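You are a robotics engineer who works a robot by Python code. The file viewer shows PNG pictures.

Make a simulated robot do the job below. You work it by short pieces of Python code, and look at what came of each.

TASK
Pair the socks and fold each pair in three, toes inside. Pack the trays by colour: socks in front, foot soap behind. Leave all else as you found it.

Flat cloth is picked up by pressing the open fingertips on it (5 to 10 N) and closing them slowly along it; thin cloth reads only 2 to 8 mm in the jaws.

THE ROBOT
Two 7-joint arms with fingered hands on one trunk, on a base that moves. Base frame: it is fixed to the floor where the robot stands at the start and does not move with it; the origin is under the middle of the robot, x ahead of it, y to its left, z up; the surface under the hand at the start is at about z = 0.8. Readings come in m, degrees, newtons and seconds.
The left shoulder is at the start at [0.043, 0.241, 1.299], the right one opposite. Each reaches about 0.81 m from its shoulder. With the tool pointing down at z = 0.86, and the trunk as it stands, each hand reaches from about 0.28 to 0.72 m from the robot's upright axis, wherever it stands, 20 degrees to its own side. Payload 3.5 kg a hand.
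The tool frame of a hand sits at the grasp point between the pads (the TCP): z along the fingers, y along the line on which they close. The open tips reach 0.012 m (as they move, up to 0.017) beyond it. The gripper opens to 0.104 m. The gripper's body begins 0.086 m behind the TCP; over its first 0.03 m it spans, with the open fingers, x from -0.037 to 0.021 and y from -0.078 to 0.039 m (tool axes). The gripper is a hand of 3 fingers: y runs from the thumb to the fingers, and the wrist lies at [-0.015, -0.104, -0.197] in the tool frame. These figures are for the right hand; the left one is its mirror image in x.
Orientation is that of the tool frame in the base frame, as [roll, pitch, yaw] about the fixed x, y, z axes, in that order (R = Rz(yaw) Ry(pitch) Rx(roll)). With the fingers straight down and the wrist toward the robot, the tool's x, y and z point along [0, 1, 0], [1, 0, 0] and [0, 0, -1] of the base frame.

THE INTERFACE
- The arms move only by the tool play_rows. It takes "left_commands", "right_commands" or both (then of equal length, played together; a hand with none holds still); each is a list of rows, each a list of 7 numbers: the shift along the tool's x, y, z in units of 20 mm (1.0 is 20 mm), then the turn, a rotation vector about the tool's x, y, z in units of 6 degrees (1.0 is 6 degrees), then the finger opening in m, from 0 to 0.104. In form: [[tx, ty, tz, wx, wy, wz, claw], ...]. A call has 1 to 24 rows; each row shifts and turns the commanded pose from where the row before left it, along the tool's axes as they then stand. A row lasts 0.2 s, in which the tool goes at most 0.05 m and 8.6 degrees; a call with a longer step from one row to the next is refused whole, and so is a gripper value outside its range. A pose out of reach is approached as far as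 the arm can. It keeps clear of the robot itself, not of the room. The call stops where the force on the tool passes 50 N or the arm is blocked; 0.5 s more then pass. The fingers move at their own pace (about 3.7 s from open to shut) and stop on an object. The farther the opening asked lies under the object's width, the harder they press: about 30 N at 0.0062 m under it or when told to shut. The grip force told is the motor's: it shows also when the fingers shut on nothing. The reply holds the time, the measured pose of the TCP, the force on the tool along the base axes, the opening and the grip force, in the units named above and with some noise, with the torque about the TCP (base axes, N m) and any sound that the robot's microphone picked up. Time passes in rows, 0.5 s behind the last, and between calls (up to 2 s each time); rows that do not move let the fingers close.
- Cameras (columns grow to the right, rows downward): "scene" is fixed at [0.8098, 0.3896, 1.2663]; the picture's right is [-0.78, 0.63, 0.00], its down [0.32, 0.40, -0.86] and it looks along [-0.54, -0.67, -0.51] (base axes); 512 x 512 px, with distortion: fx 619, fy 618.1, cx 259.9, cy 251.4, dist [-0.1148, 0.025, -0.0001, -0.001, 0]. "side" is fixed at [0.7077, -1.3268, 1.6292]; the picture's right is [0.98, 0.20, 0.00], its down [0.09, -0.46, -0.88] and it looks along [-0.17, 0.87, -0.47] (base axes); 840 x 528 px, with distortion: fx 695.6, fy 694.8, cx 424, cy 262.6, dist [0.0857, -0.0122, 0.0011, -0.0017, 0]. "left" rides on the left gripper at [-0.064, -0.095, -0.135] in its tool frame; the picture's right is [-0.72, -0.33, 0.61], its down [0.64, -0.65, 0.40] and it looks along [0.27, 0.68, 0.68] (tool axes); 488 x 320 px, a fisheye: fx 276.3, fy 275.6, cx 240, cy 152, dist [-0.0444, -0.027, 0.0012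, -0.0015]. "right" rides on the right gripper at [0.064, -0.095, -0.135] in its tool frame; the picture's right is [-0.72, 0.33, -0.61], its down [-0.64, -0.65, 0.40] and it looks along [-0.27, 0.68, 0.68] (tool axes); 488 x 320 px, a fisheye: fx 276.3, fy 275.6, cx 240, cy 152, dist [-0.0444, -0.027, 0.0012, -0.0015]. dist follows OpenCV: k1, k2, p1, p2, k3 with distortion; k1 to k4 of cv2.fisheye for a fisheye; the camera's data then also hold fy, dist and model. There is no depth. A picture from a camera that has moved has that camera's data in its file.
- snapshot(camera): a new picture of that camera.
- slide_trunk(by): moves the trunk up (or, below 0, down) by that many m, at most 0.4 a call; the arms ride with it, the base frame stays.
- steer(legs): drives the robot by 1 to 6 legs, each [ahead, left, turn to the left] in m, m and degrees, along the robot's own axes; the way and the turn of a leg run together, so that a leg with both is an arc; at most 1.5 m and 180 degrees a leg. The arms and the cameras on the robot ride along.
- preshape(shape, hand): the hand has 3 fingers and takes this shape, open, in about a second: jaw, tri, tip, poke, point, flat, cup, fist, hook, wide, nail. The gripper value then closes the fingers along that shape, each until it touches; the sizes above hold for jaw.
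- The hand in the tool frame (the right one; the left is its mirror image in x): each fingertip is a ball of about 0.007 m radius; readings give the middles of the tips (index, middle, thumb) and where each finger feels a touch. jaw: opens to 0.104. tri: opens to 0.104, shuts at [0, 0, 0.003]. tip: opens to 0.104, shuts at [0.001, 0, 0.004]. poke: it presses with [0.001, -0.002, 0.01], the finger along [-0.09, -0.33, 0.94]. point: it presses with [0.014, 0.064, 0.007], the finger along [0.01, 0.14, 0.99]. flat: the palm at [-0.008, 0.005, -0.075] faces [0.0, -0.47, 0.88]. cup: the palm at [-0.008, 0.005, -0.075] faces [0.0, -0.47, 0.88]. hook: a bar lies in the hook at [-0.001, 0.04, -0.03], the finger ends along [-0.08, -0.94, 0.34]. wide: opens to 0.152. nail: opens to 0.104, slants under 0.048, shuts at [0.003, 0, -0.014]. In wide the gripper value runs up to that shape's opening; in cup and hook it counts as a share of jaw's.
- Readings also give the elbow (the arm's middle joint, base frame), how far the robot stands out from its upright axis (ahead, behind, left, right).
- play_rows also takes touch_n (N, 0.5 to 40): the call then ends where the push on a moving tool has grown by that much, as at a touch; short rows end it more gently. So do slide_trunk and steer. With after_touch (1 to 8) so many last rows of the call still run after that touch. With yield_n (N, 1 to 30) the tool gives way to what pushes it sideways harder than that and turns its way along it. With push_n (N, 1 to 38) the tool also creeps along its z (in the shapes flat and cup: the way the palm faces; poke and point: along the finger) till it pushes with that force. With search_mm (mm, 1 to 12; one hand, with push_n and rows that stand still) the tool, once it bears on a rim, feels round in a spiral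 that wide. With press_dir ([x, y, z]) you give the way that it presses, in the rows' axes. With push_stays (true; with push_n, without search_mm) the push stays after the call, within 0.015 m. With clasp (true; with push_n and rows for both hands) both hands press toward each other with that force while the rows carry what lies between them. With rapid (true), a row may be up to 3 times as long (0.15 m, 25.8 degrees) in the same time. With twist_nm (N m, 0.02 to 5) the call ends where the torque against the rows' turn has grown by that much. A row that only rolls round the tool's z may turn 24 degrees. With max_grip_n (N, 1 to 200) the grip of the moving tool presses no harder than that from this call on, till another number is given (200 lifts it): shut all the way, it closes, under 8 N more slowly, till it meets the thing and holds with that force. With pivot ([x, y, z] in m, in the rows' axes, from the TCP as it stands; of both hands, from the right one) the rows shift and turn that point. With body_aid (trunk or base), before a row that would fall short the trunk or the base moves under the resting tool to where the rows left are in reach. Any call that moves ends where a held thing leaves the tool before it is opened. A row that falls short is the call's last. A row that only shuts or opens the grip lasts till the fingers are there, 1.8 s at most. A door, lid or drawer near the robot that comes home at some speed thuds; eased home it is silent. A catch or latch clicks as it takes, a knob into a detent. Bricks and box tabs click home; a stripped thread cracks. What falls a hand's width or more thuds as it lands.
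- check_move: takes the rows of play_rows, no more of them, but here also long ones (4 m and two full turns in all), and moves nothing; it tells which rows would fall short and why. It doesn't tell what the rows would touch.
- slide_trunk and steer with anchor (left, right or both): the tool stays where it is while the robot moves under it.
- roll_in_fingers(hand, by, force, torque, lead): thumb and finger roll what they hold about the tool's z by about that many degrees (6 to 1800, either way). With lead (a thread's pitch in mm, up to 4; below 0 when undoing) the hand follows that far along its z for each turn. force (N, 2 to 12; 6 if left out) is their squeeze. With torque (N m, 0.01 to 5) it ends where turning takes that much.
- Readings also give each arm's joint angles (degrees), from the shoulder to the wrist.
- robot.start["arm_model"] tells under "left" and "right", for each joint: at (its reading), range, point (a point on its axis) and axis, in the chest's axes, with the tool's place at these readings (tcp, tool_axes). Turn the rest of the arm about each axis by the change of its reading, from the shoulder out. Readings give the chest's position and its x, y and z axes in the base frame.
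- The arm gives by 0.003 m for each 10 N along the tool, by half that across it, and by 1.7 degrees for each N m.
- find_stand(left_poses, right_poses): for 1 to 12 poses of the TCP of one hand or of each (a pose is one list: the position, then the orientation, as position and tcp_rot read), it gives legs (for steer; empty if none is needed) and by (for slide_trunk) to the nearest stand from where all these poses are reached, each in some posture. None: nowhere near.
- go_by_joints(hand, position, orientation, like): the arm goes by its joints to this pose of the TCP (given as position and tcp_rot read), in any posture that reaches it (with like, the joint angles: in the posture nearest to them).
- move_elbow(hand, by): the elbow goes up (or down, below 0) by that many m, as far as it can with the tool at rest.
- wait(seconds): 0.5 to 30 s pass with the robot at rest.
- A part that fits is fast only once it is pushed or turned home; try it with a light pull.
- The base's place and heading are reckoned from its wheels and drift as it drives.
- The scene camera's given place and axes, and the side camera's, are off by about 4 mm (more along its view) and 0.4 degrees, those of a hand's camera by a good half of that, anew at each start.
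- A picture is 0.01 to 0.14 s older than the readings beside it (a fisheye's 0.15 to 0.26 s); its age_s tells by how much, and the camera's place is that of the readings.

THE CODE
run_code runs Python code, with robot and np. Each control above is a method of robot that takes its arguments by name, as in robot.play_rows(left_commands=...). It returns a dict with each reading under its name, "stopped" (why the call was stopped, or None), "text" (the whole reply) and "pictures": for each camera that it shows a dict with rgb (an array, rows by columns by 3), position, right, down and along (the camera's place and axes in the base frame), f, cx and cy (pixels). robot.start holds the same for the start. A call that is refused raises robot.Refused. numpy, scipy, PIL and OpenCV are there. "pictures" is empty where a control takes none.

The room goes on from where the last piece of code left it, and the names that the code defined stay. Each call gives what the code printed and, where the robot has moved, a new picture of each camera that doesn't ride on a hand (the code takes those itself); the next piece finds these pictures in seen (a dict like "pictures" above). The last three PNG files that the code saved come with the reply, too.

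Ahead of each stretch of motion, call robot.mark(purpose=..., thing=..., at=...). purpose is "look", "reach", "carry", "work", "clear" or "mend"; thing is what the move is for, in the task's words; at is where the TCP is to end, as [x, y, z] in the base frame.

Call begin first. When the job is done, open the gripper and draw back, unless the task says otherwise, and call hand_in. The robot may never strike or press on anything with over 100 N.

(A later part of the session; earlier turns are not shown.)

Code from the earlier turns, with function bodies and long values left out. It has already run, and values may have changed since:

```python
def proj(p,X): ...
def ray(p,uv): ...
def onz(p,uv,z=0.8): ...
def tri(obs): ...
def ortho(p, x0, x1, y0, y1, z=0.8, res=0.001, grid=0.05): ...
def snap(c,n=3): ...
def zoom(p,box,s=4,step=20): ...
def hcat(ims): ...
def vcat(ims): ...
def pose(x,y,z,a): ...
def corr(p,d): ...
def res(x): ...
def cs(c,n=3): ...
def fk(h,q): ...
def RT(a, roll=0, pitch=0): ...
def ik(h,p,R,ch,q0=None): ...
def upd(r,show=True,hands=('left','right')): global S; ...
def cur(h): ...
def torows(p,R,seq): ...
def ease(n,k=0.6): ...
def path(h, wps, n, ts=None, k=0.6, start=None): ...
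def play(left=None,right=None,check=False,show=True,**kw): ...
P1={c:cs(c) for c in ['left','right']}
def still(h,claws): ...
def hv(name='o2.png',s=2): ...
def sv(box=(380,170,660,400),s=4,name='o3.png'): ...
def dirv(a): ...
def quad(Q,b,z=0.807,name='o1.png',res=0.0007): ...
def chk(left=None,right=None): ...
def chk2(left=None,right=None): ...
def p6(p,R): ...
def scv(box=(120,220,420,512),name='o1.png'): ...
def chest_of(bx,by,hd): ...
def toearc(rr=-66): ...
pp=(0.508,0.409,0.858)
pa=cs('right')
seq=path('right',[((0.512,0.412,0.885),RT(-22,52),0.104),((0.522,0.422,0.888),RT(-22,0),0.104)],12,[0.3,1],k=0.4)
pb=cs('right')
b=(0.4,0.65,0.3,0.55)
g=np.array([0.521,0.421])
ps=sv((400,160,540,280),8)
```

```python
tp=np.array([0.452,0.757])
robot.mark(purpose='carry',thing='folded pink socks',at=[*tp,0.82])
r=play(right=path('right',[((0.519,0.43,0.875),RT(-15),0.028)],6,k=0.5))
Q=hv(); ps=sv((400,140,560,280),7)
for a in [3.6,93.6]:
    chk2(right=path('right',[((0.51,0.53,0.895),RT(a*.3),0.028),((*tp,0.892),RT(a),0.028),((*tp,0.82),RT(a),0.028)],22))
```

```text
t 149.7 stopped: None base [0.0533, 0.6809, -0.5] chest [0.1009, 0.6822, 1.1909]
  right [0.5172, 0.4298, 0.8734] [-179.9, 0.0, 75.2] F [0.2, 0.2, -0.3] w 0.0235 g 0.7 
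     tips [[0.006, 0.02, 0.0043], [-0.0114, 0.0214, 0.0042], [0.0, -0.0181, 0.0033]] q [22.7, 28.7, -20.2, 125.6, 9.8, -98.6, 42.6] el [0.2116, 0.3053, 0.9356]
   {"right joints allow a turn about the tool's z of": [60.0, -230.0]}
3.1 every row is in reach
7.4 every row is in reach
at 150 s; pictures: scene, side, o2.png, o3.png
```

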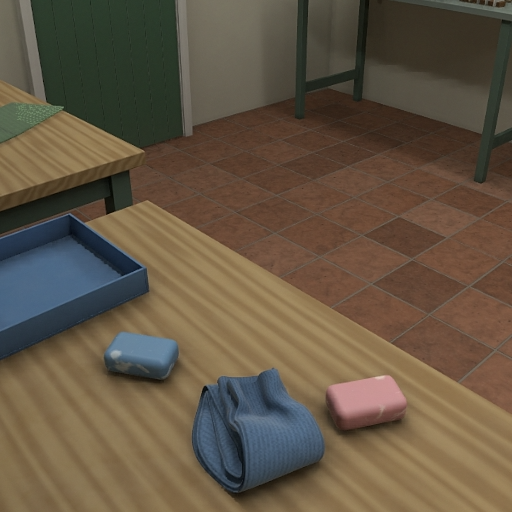

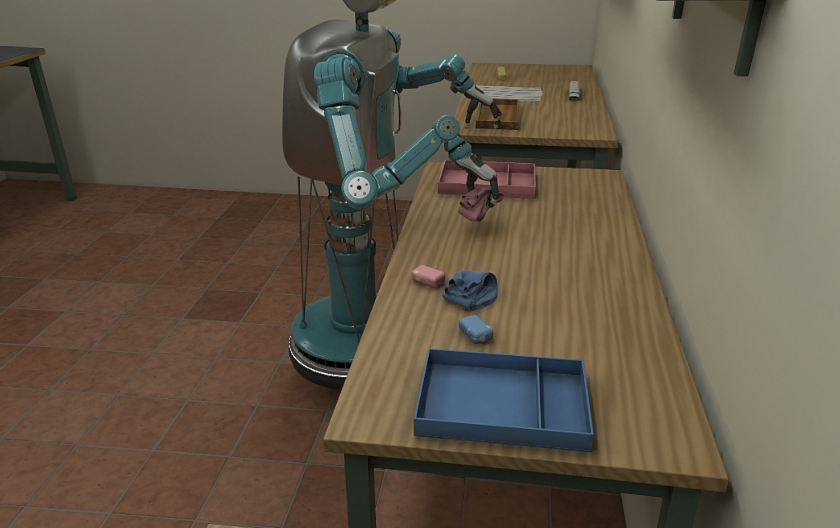

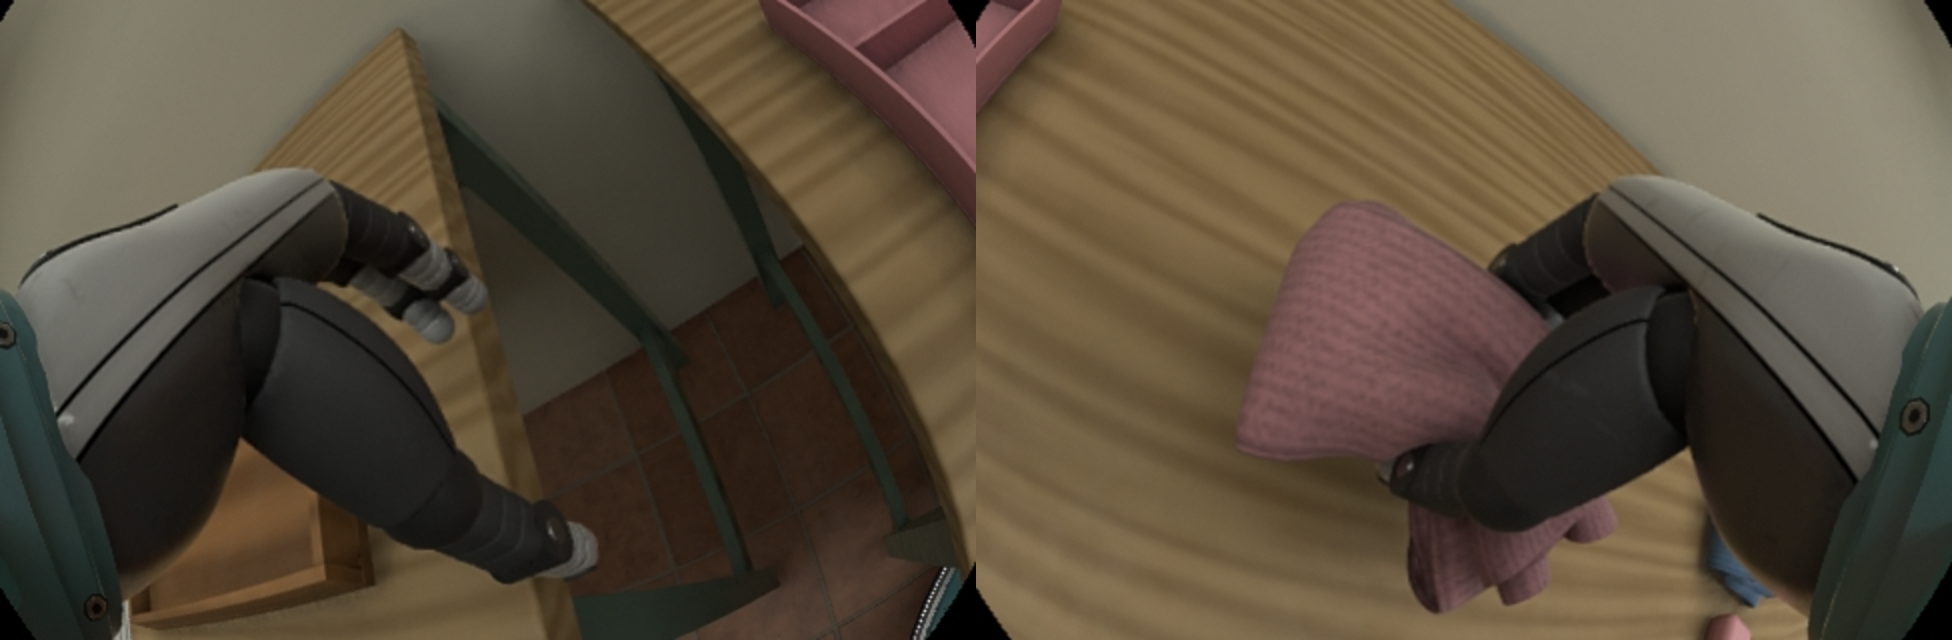

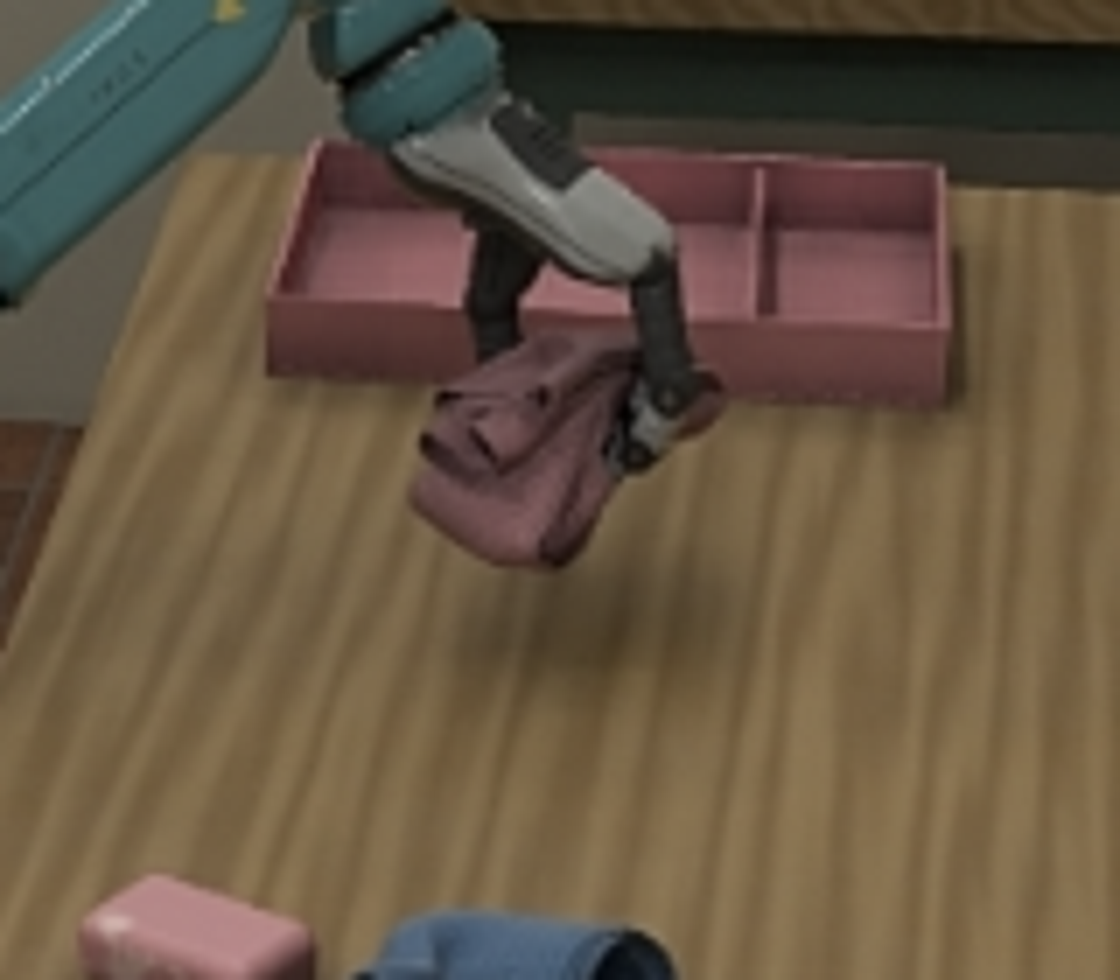

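```python
seq=path('right',[((0.505,0.54,0.897),RT(-3),0.021),((*tp,0.892),RT(6),0.021)],15)
seq=[(p,R,0.021) for p,R,c in seq]
chk2(right=seq)
r=play(right=seq)
Q=hv(); ps=sv((400,120,560,260),7)
b=(0.3,0.7,0.6,0.95)
hcat([ortho(p_,*b,z=0.84,res=0.0006) for p_ in (Q['right'],Q['left'],ps)]).save('o1.png')
```

```text
2.7 every row is in reach
t 153.6 stopped: None base [0.0533, 0.6808, -0.5] chest [0.1007, 0.6814, 1.1925]
  right [0.4545, 0.7593, 0.8941] [-179.7, 0.0, 95.7] F [-0.2, 0.2, -0.7] w 0.0191 g 0.5 
     tips [[0.0054, 0.0176, 0.0047], [-0.011, 0.0182, 0.0038], [0.001, -0.0169, 0.0026]] q [47.0, -4.0, -66.9, 108.0, 2.3, -109.2, 62.8] el [0.3154, 0.4879, 0.962]
   {"right joints allow a turn about the tool's z of": [10.0, -190.0]}
at 154 s; pictures: scene, side, o2.png, o3.png, o1.png
```

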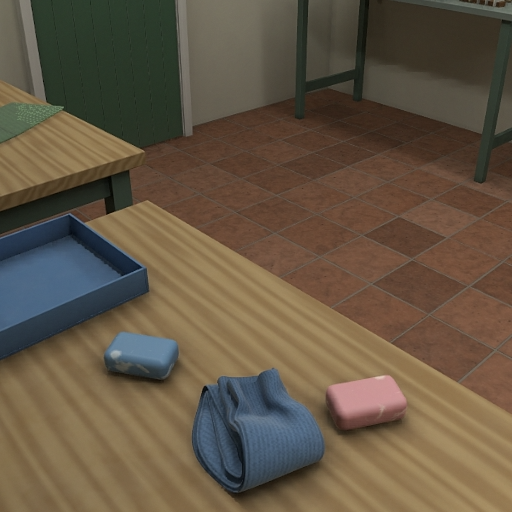

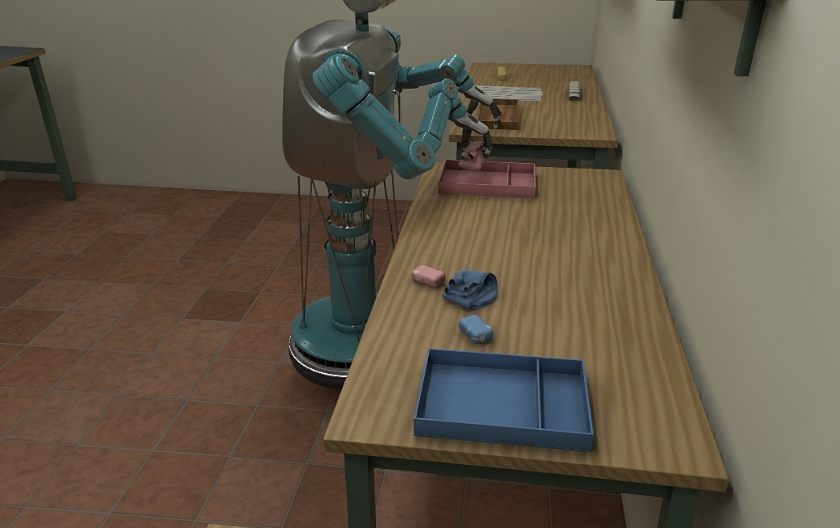

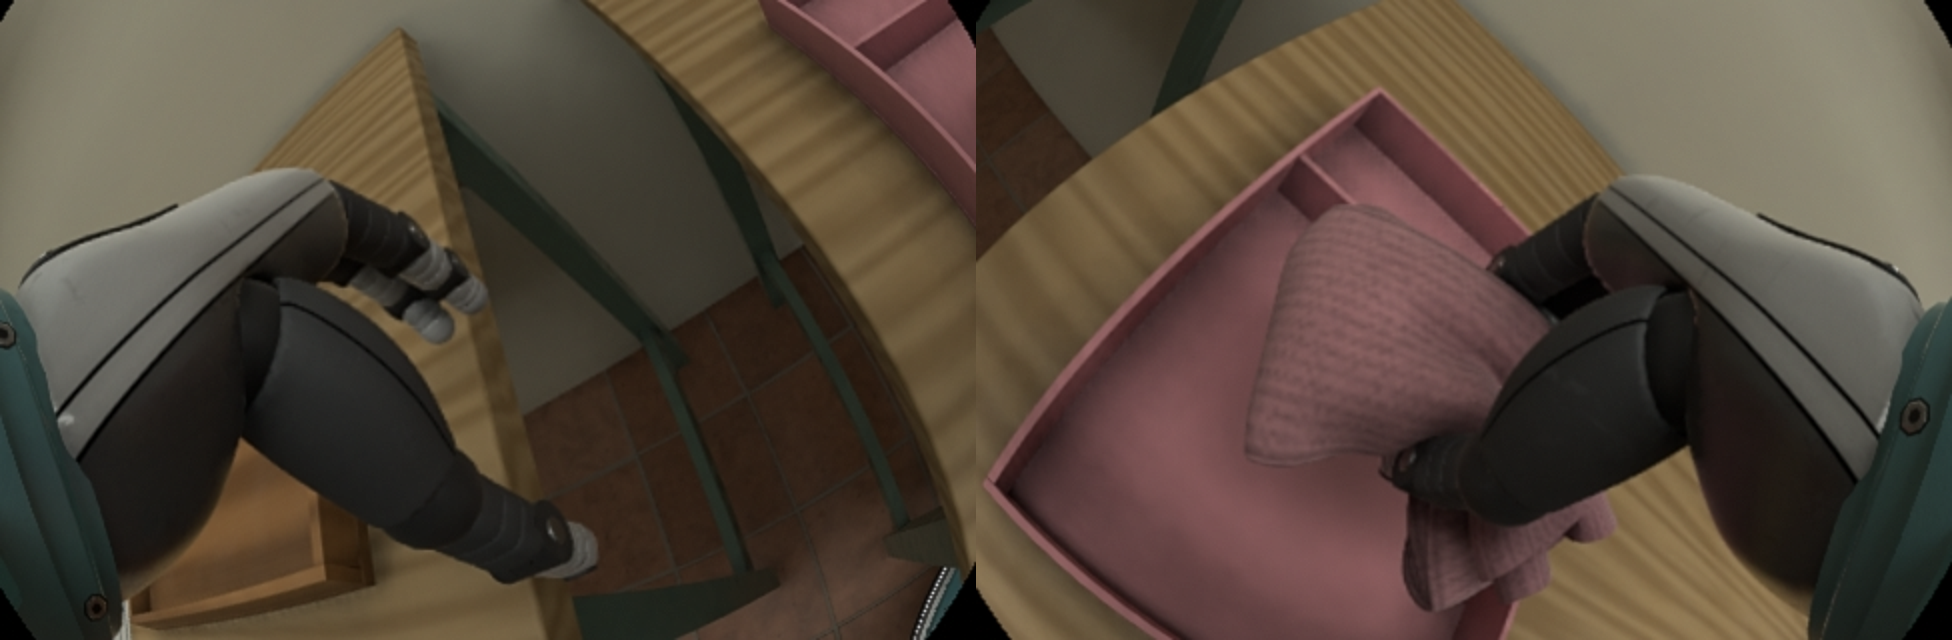

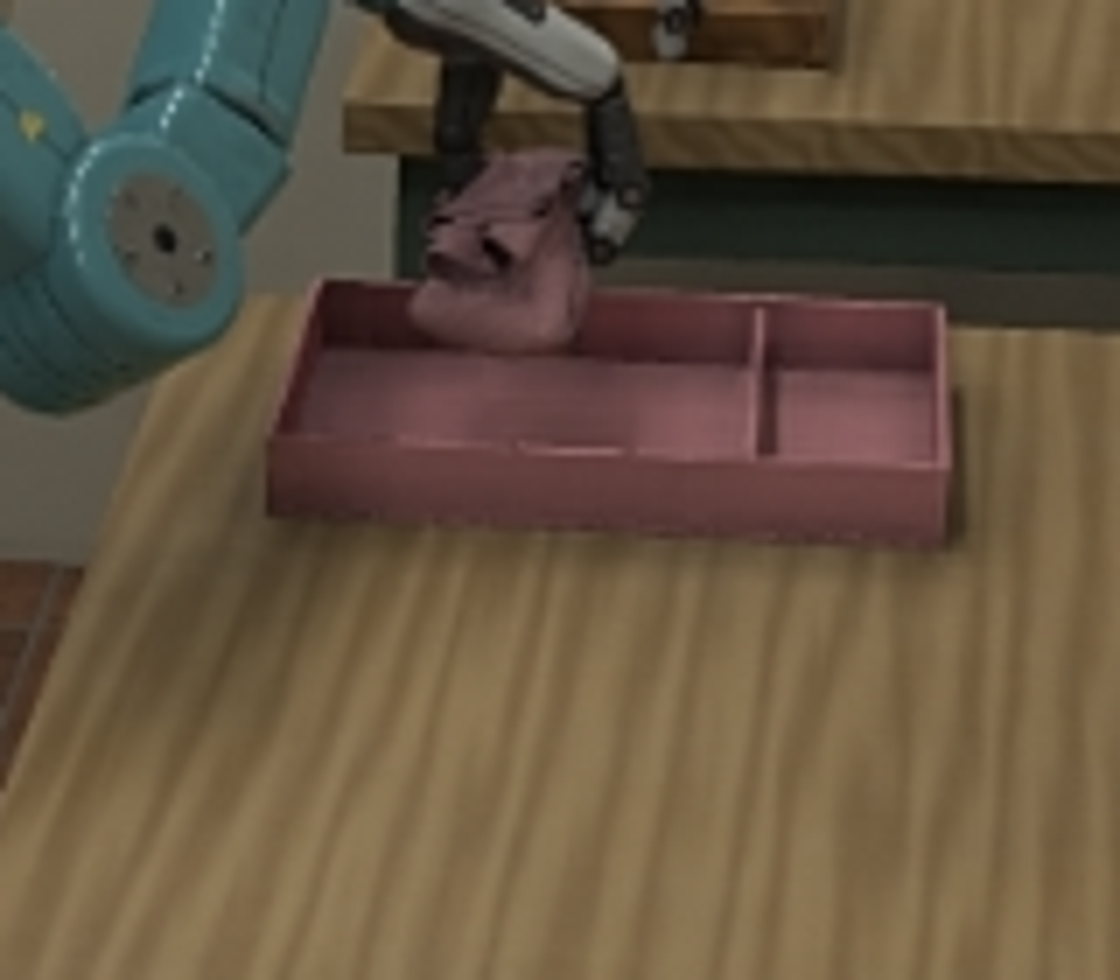

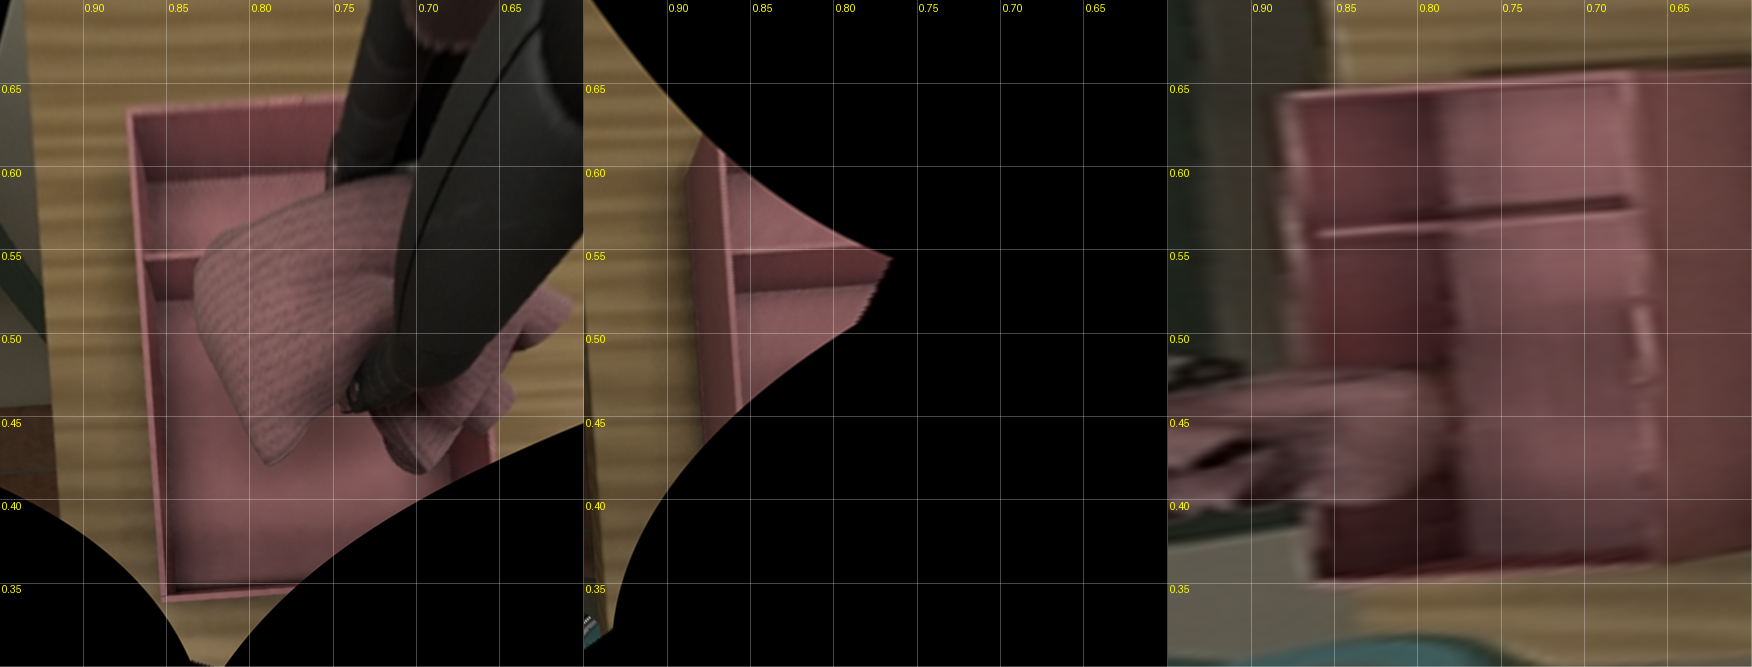

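```python
r=play(right=path('right',[((*tp,0.819),RT(6),0.021)],7))
robot.mark(purpose='clear',thing='folded pink socks',at=[*tp,0.89])
r=play(right=still('right',[0.05,0.104]),max_grip_n=15)
Q=hv(); ps=sv((400,120,560,260),7)
```

```text
t 155.5 stopped: None base [0.0533, 0.6809, -0.5] chest [0.1007, 0.6815, 1.1922]
  right [0.4522, 0.7555, 0.8173] [179.7, 0.0, 96.1] F [0.5, -0.1, 0.8] w 0.0191 g 0.3 
     tips [[0.0054, 0.0176, 0.0047], [-0.011, 0.0182, 0.0038], [0.001, -0.0169, 0.0026]] q [43.6, 1.0, -74.1, 102.5, 0.0, -97.2, 68.7] el [0.3017, 0.4617, 0.9475]
   {"right joints allow a turn about the tool's z of": [30.0, -170.0]}
t 157.6 stopped: None base [0.0533, 0.6809, -0.5] chest [0.1008, 0.6815, 1.1922]
  right [0.452, 0.7555, 0.8172] [179.8, 0.0, 96.1] F [0.7, 0.4, 0.2] w 0.1018 g 0.0 
     tips [[0.0064, 0.0562, 0.0036], [-0.0112, 0.0595, 0.0037], [0.0002, -0.0588, 0.0018]] q [43.6, 1.0, -74.0, 102.5, 0.1, -97.3, 68.7] el [0.3017, 0.4617, 0.9475]
   {'left_mean force': [0.15, -0.04, 0.04], 'right_mean force': [-0.07, 0.07, 0.14], "right joints allow a turn about the tool's z of": [30.0, -170.0]}
at 158 s; pictures: scene, side, o2.png, o3.png
```

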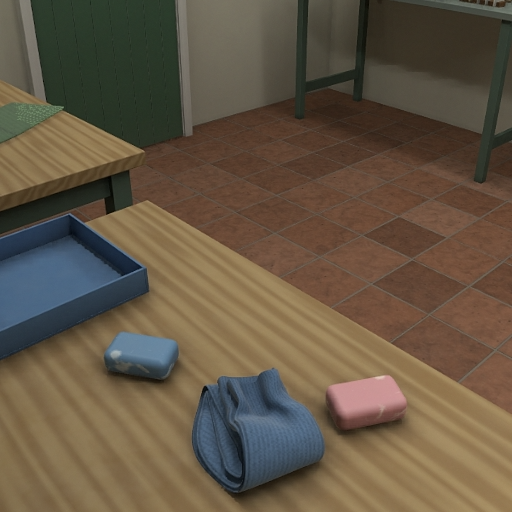

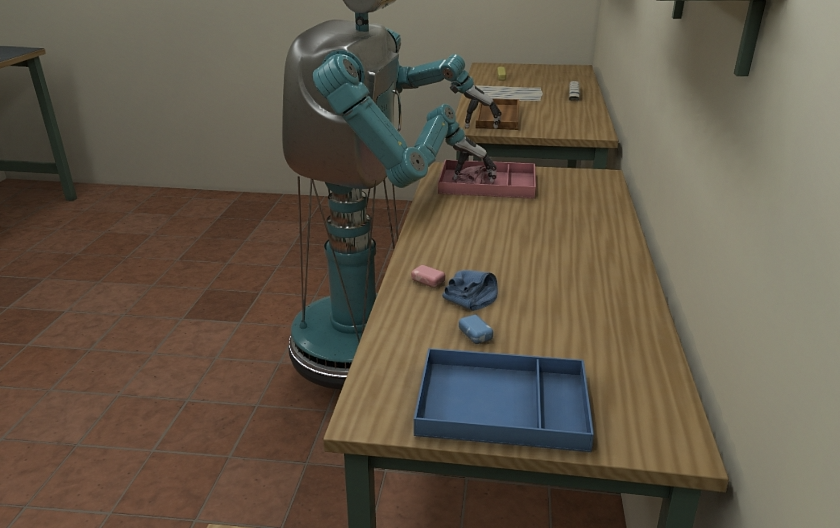

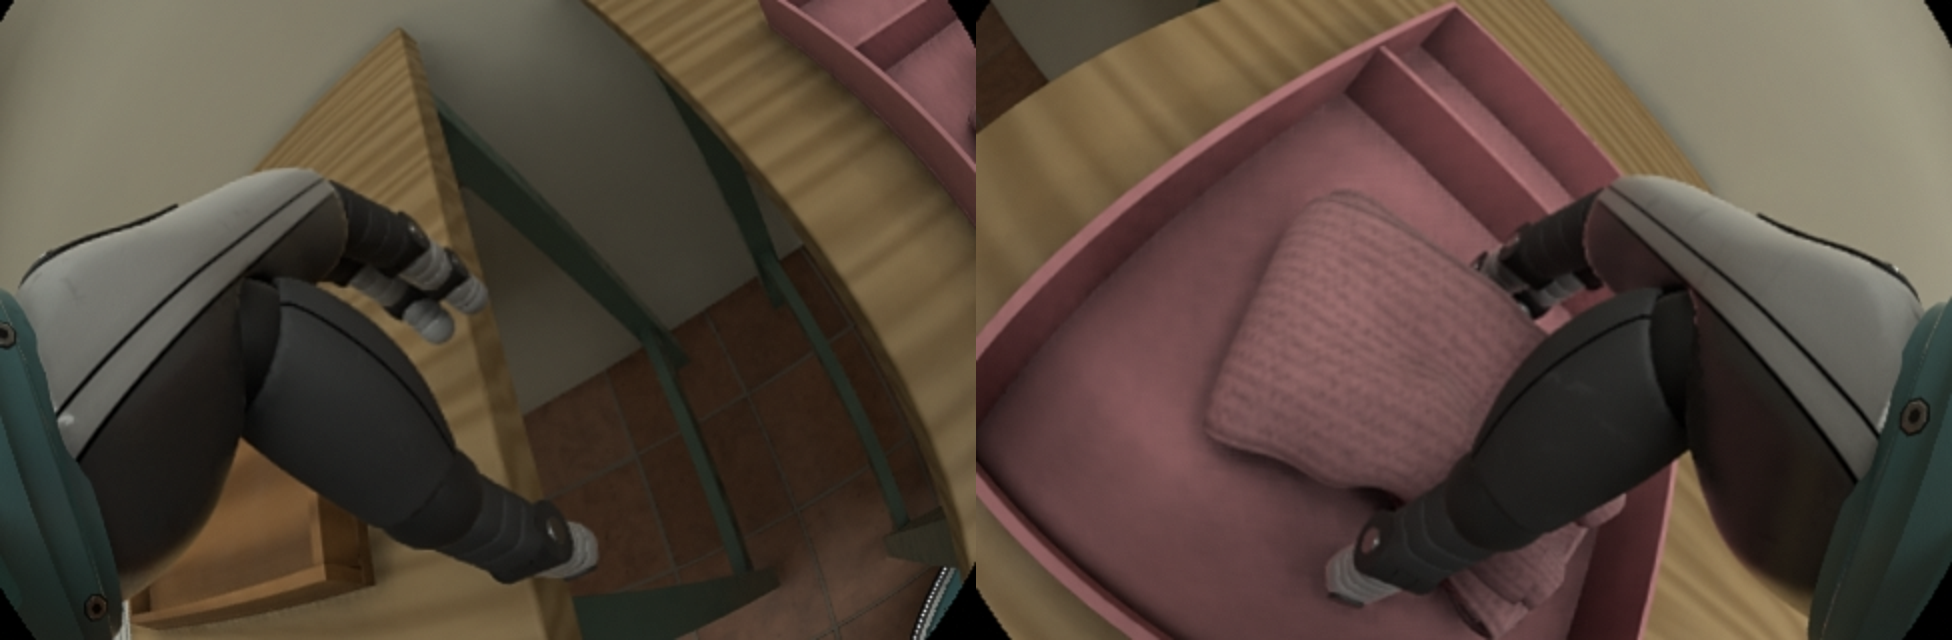

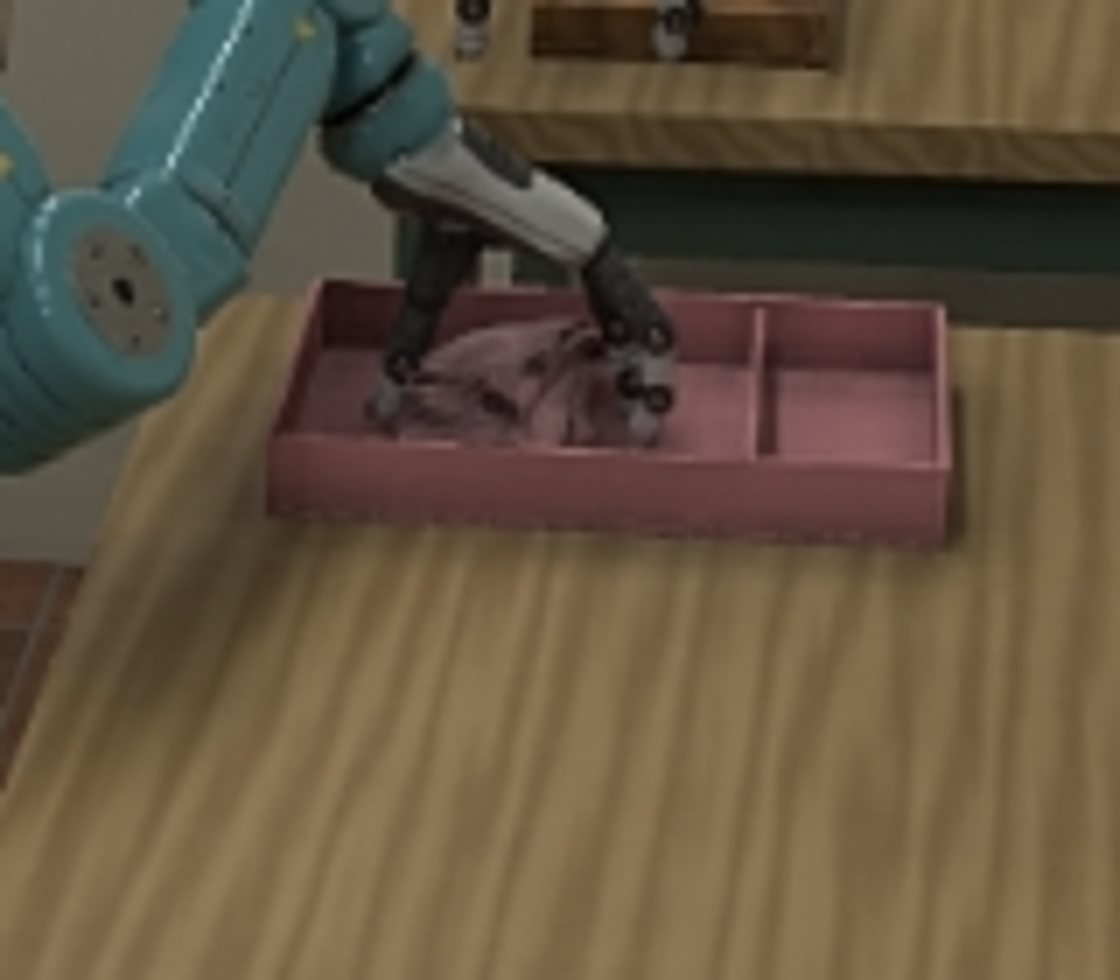

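```python
r=play(right=path('right',[((0.455,0.75,0.885),RT(6),0.104)],4,k=0.3),show=False)
pa=cs('right')
robot.mark(purpose='reach',thing='pink foot soap',at=[0.433,0.103,0.817])
seq=path('right',[((0.48,0.45,0.89),RT(-5),0.1),((0.433,0.103,0.868),RT(-22),0.096)],19,k=0.4)
rc=play(right=seq,check=True)
if 'every row' in rc['text']:
    r=play(right=seq)
pb=cs('right'); sc=cs('scene'); ps=sv((400,120,560,260),7)
hcat([zoom(p_,(0,0,488,320),2,20) for p_ in (pa,pb)]).save('o2.png')
b=(0.36,0.51,0.03,0.18)
hcat([ortho(p_,*b,z=0.826,res=0.0003,grid=0.02) for p_ in (pb,sc,P1['left'])]).save('o1.png')
```

```text
right_commands max step 0.040850363225562604 1.9951222361406489
every row is in reach
right fingertips at the last pose, as now bent (base frame): [[0.493, 0.087, 0.866], [0.486, 0.071, 0.865], [0.38, 0.126, 0.867]]
t 163.0 stopped: None base [0.0533, 0.6808, -0.5] chest [0.0999, 0.6818, 1.1908]
  right [0.4362, 0.105, 0.8701] [179.9, 0.2, 67.9] F [0.3, 0.3, 0.2] w 0.0938 g 0.0 
     tips [[0.0061, 0.0558, 0.0038], [-0.0118, 0.0544, 0.0042], [0.0002, -0.0555, 0.002]] q [8.7, 108.4, -44.7, 105.8, 42.0, -17.9, 77.5] el [0.1341, 0.1469, 1.2663]
   {"right joints allow a turn about the tool's z of": [160.0, -100.0]}
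at 163 s; pictures: scene, side, o3.png, o2.png, o1.png
```

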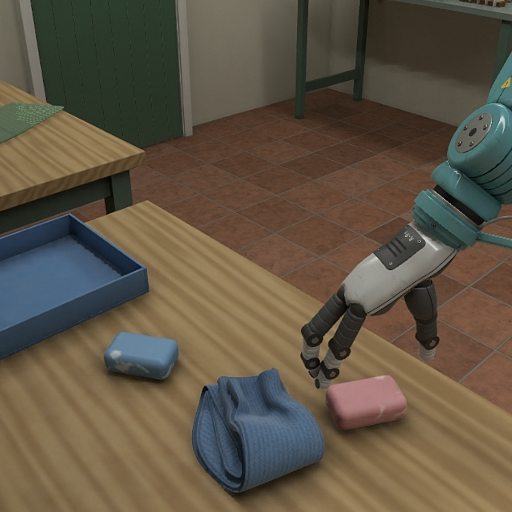

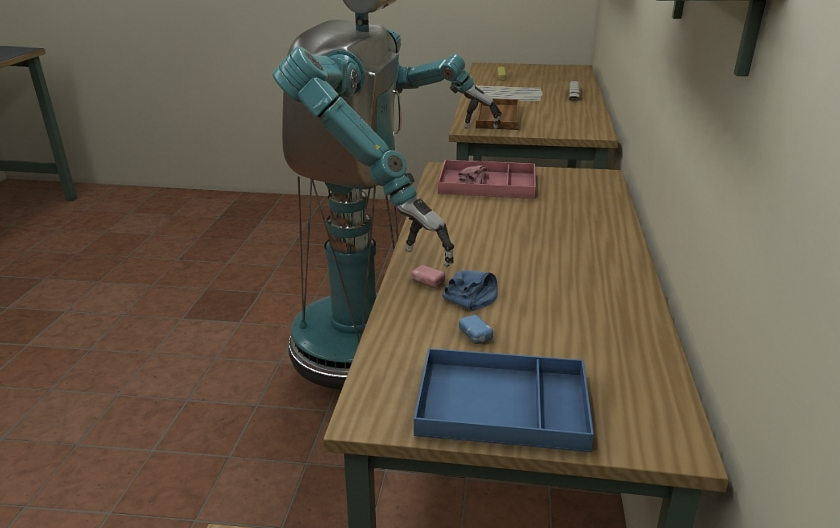

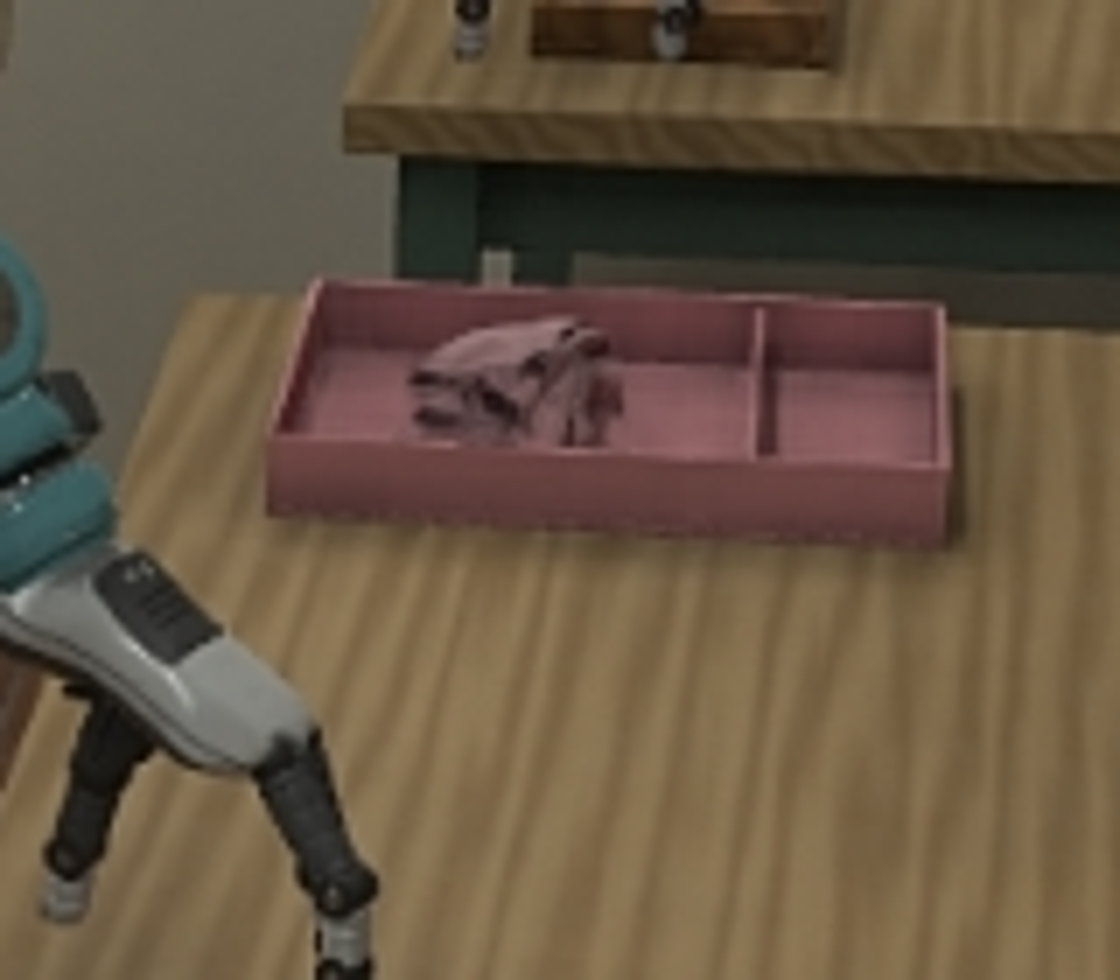

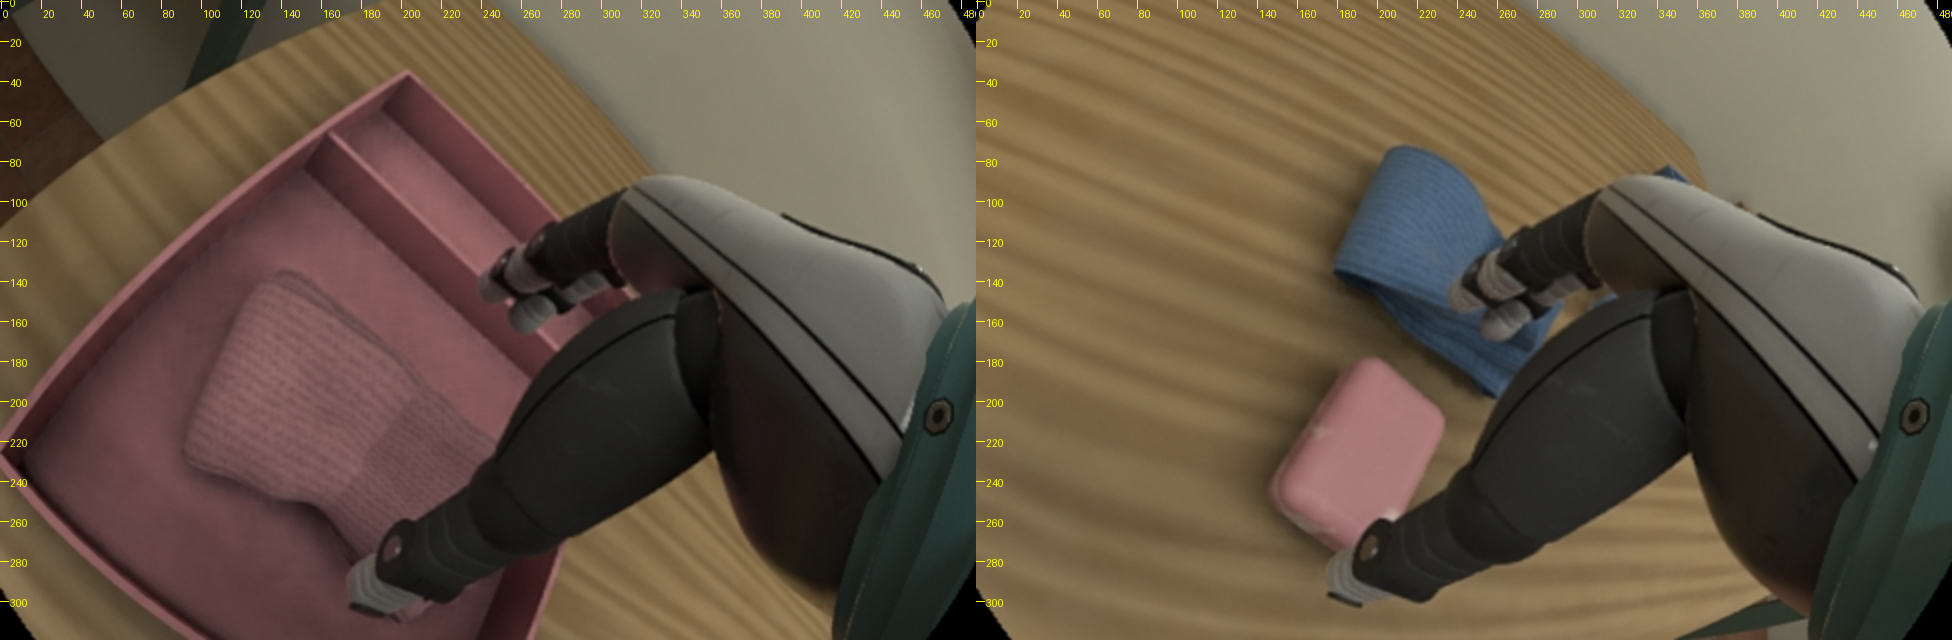

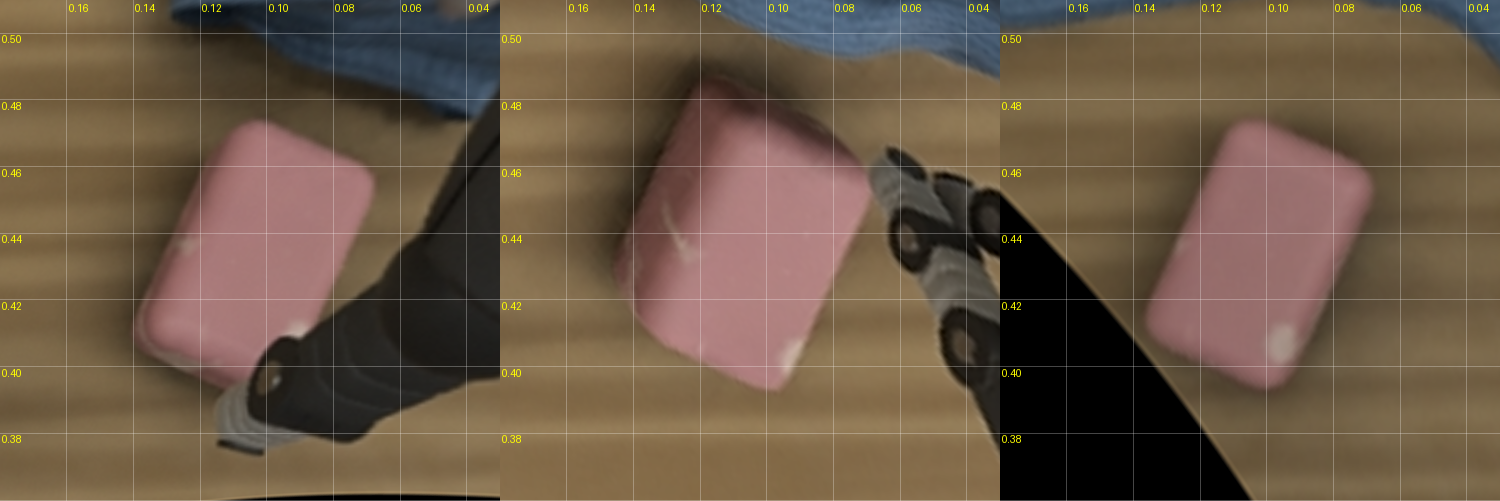

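```python
g=np.array([0.4335,0.1025])-0.0015*dirv(-24)
r=play(right=path('right',[((*g,0.85),RT(-24),0.089),((*g,0.818),RT(-24),0.089)],6,[0.45,1]))
hv('o1.png')
r=play(right=still('right',[0.066,0.066]),max_grip_n=10)
Q=hv(); sc=scv((180,280,480,512),'o3.png')
ts_=np.array([0.600,0.765])
W=[((*(g+[0.003,0.015]),0.872),RT(-20),0.066),((0.55,0.45,0.888),RT(35),0.066),((*ts_,0.88),RT(93.6),0.066)]
play(right=path('right',W,23,k=0.3)+[((*ts_,0.822),RT(93.6),0.066)],check=True)
```

```text
t 164.6 stopped: None base [0.0533, 0.6809, -0.5] chest [0.1, 0.6816, 1.1908]
  right [0.4313, 0.1014, 0.8161] [-179.9, 0.3, 66.1] F [0.2, 1.1, -0.9] w 0.0878 g 0.0 
     tips [[0.006, 0.0528, 0.0039], [-0.0106, 0.0505, 0.0043], [0.0001, -0.0535, 0.0025]] q [12.0, 98.5, -49.0, 100.9, 32.7, -20.8, 80.9] el [0.1318, 0.1379, 1.2125]
   {"right joints allow a turn about the tool's z of": [180.0, -80.0]}
t 165.8 stopped: None base [0.0533, 0.6809, -0.5] chest [0.1, 0.6817, 1.1908]
  right [0.4313, 0.1014, 0.8162] [-179.9, 0.3, 66.1] F [-1.0, 0.0, 0.8] w 0.0722 g 10.6 
     tips [[0.0067, 0.0429, 0.0043], [-0.0103, 0.0445, 0.0034], [-0.0005, -0.0418, 0.0028]] q [12.0, 98.5, -49.0, 101.0, 32.7, -20.9, 80.9] el [0.1318, 0.1379, 1.2125]
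   {'left_mean force': [0.05, -0.17, 0.34], 'right_mean force': [-0.07, 0.27, -0.02], 'right_touch': [[0.0057, 0.0384, 0.0041], [-0.011, 0.0375, 0.0042], [-0.0001, -0.0373, 0.0036]], "right joints allow a turn about the tool's z of": [180.0, -80.0]}
right_commands max step 0.05800000000000006 6.614570287439072
every row is in reach
right fingertips at the last pose, as now bent (base frame): [[0.593, 0.807, 0.823], [0.61, 0.809, 0.823], [0.604, 0.723, 0.823]]
at 166 s; pictures: scene, side, o1.png, o2.png, o3.png
```

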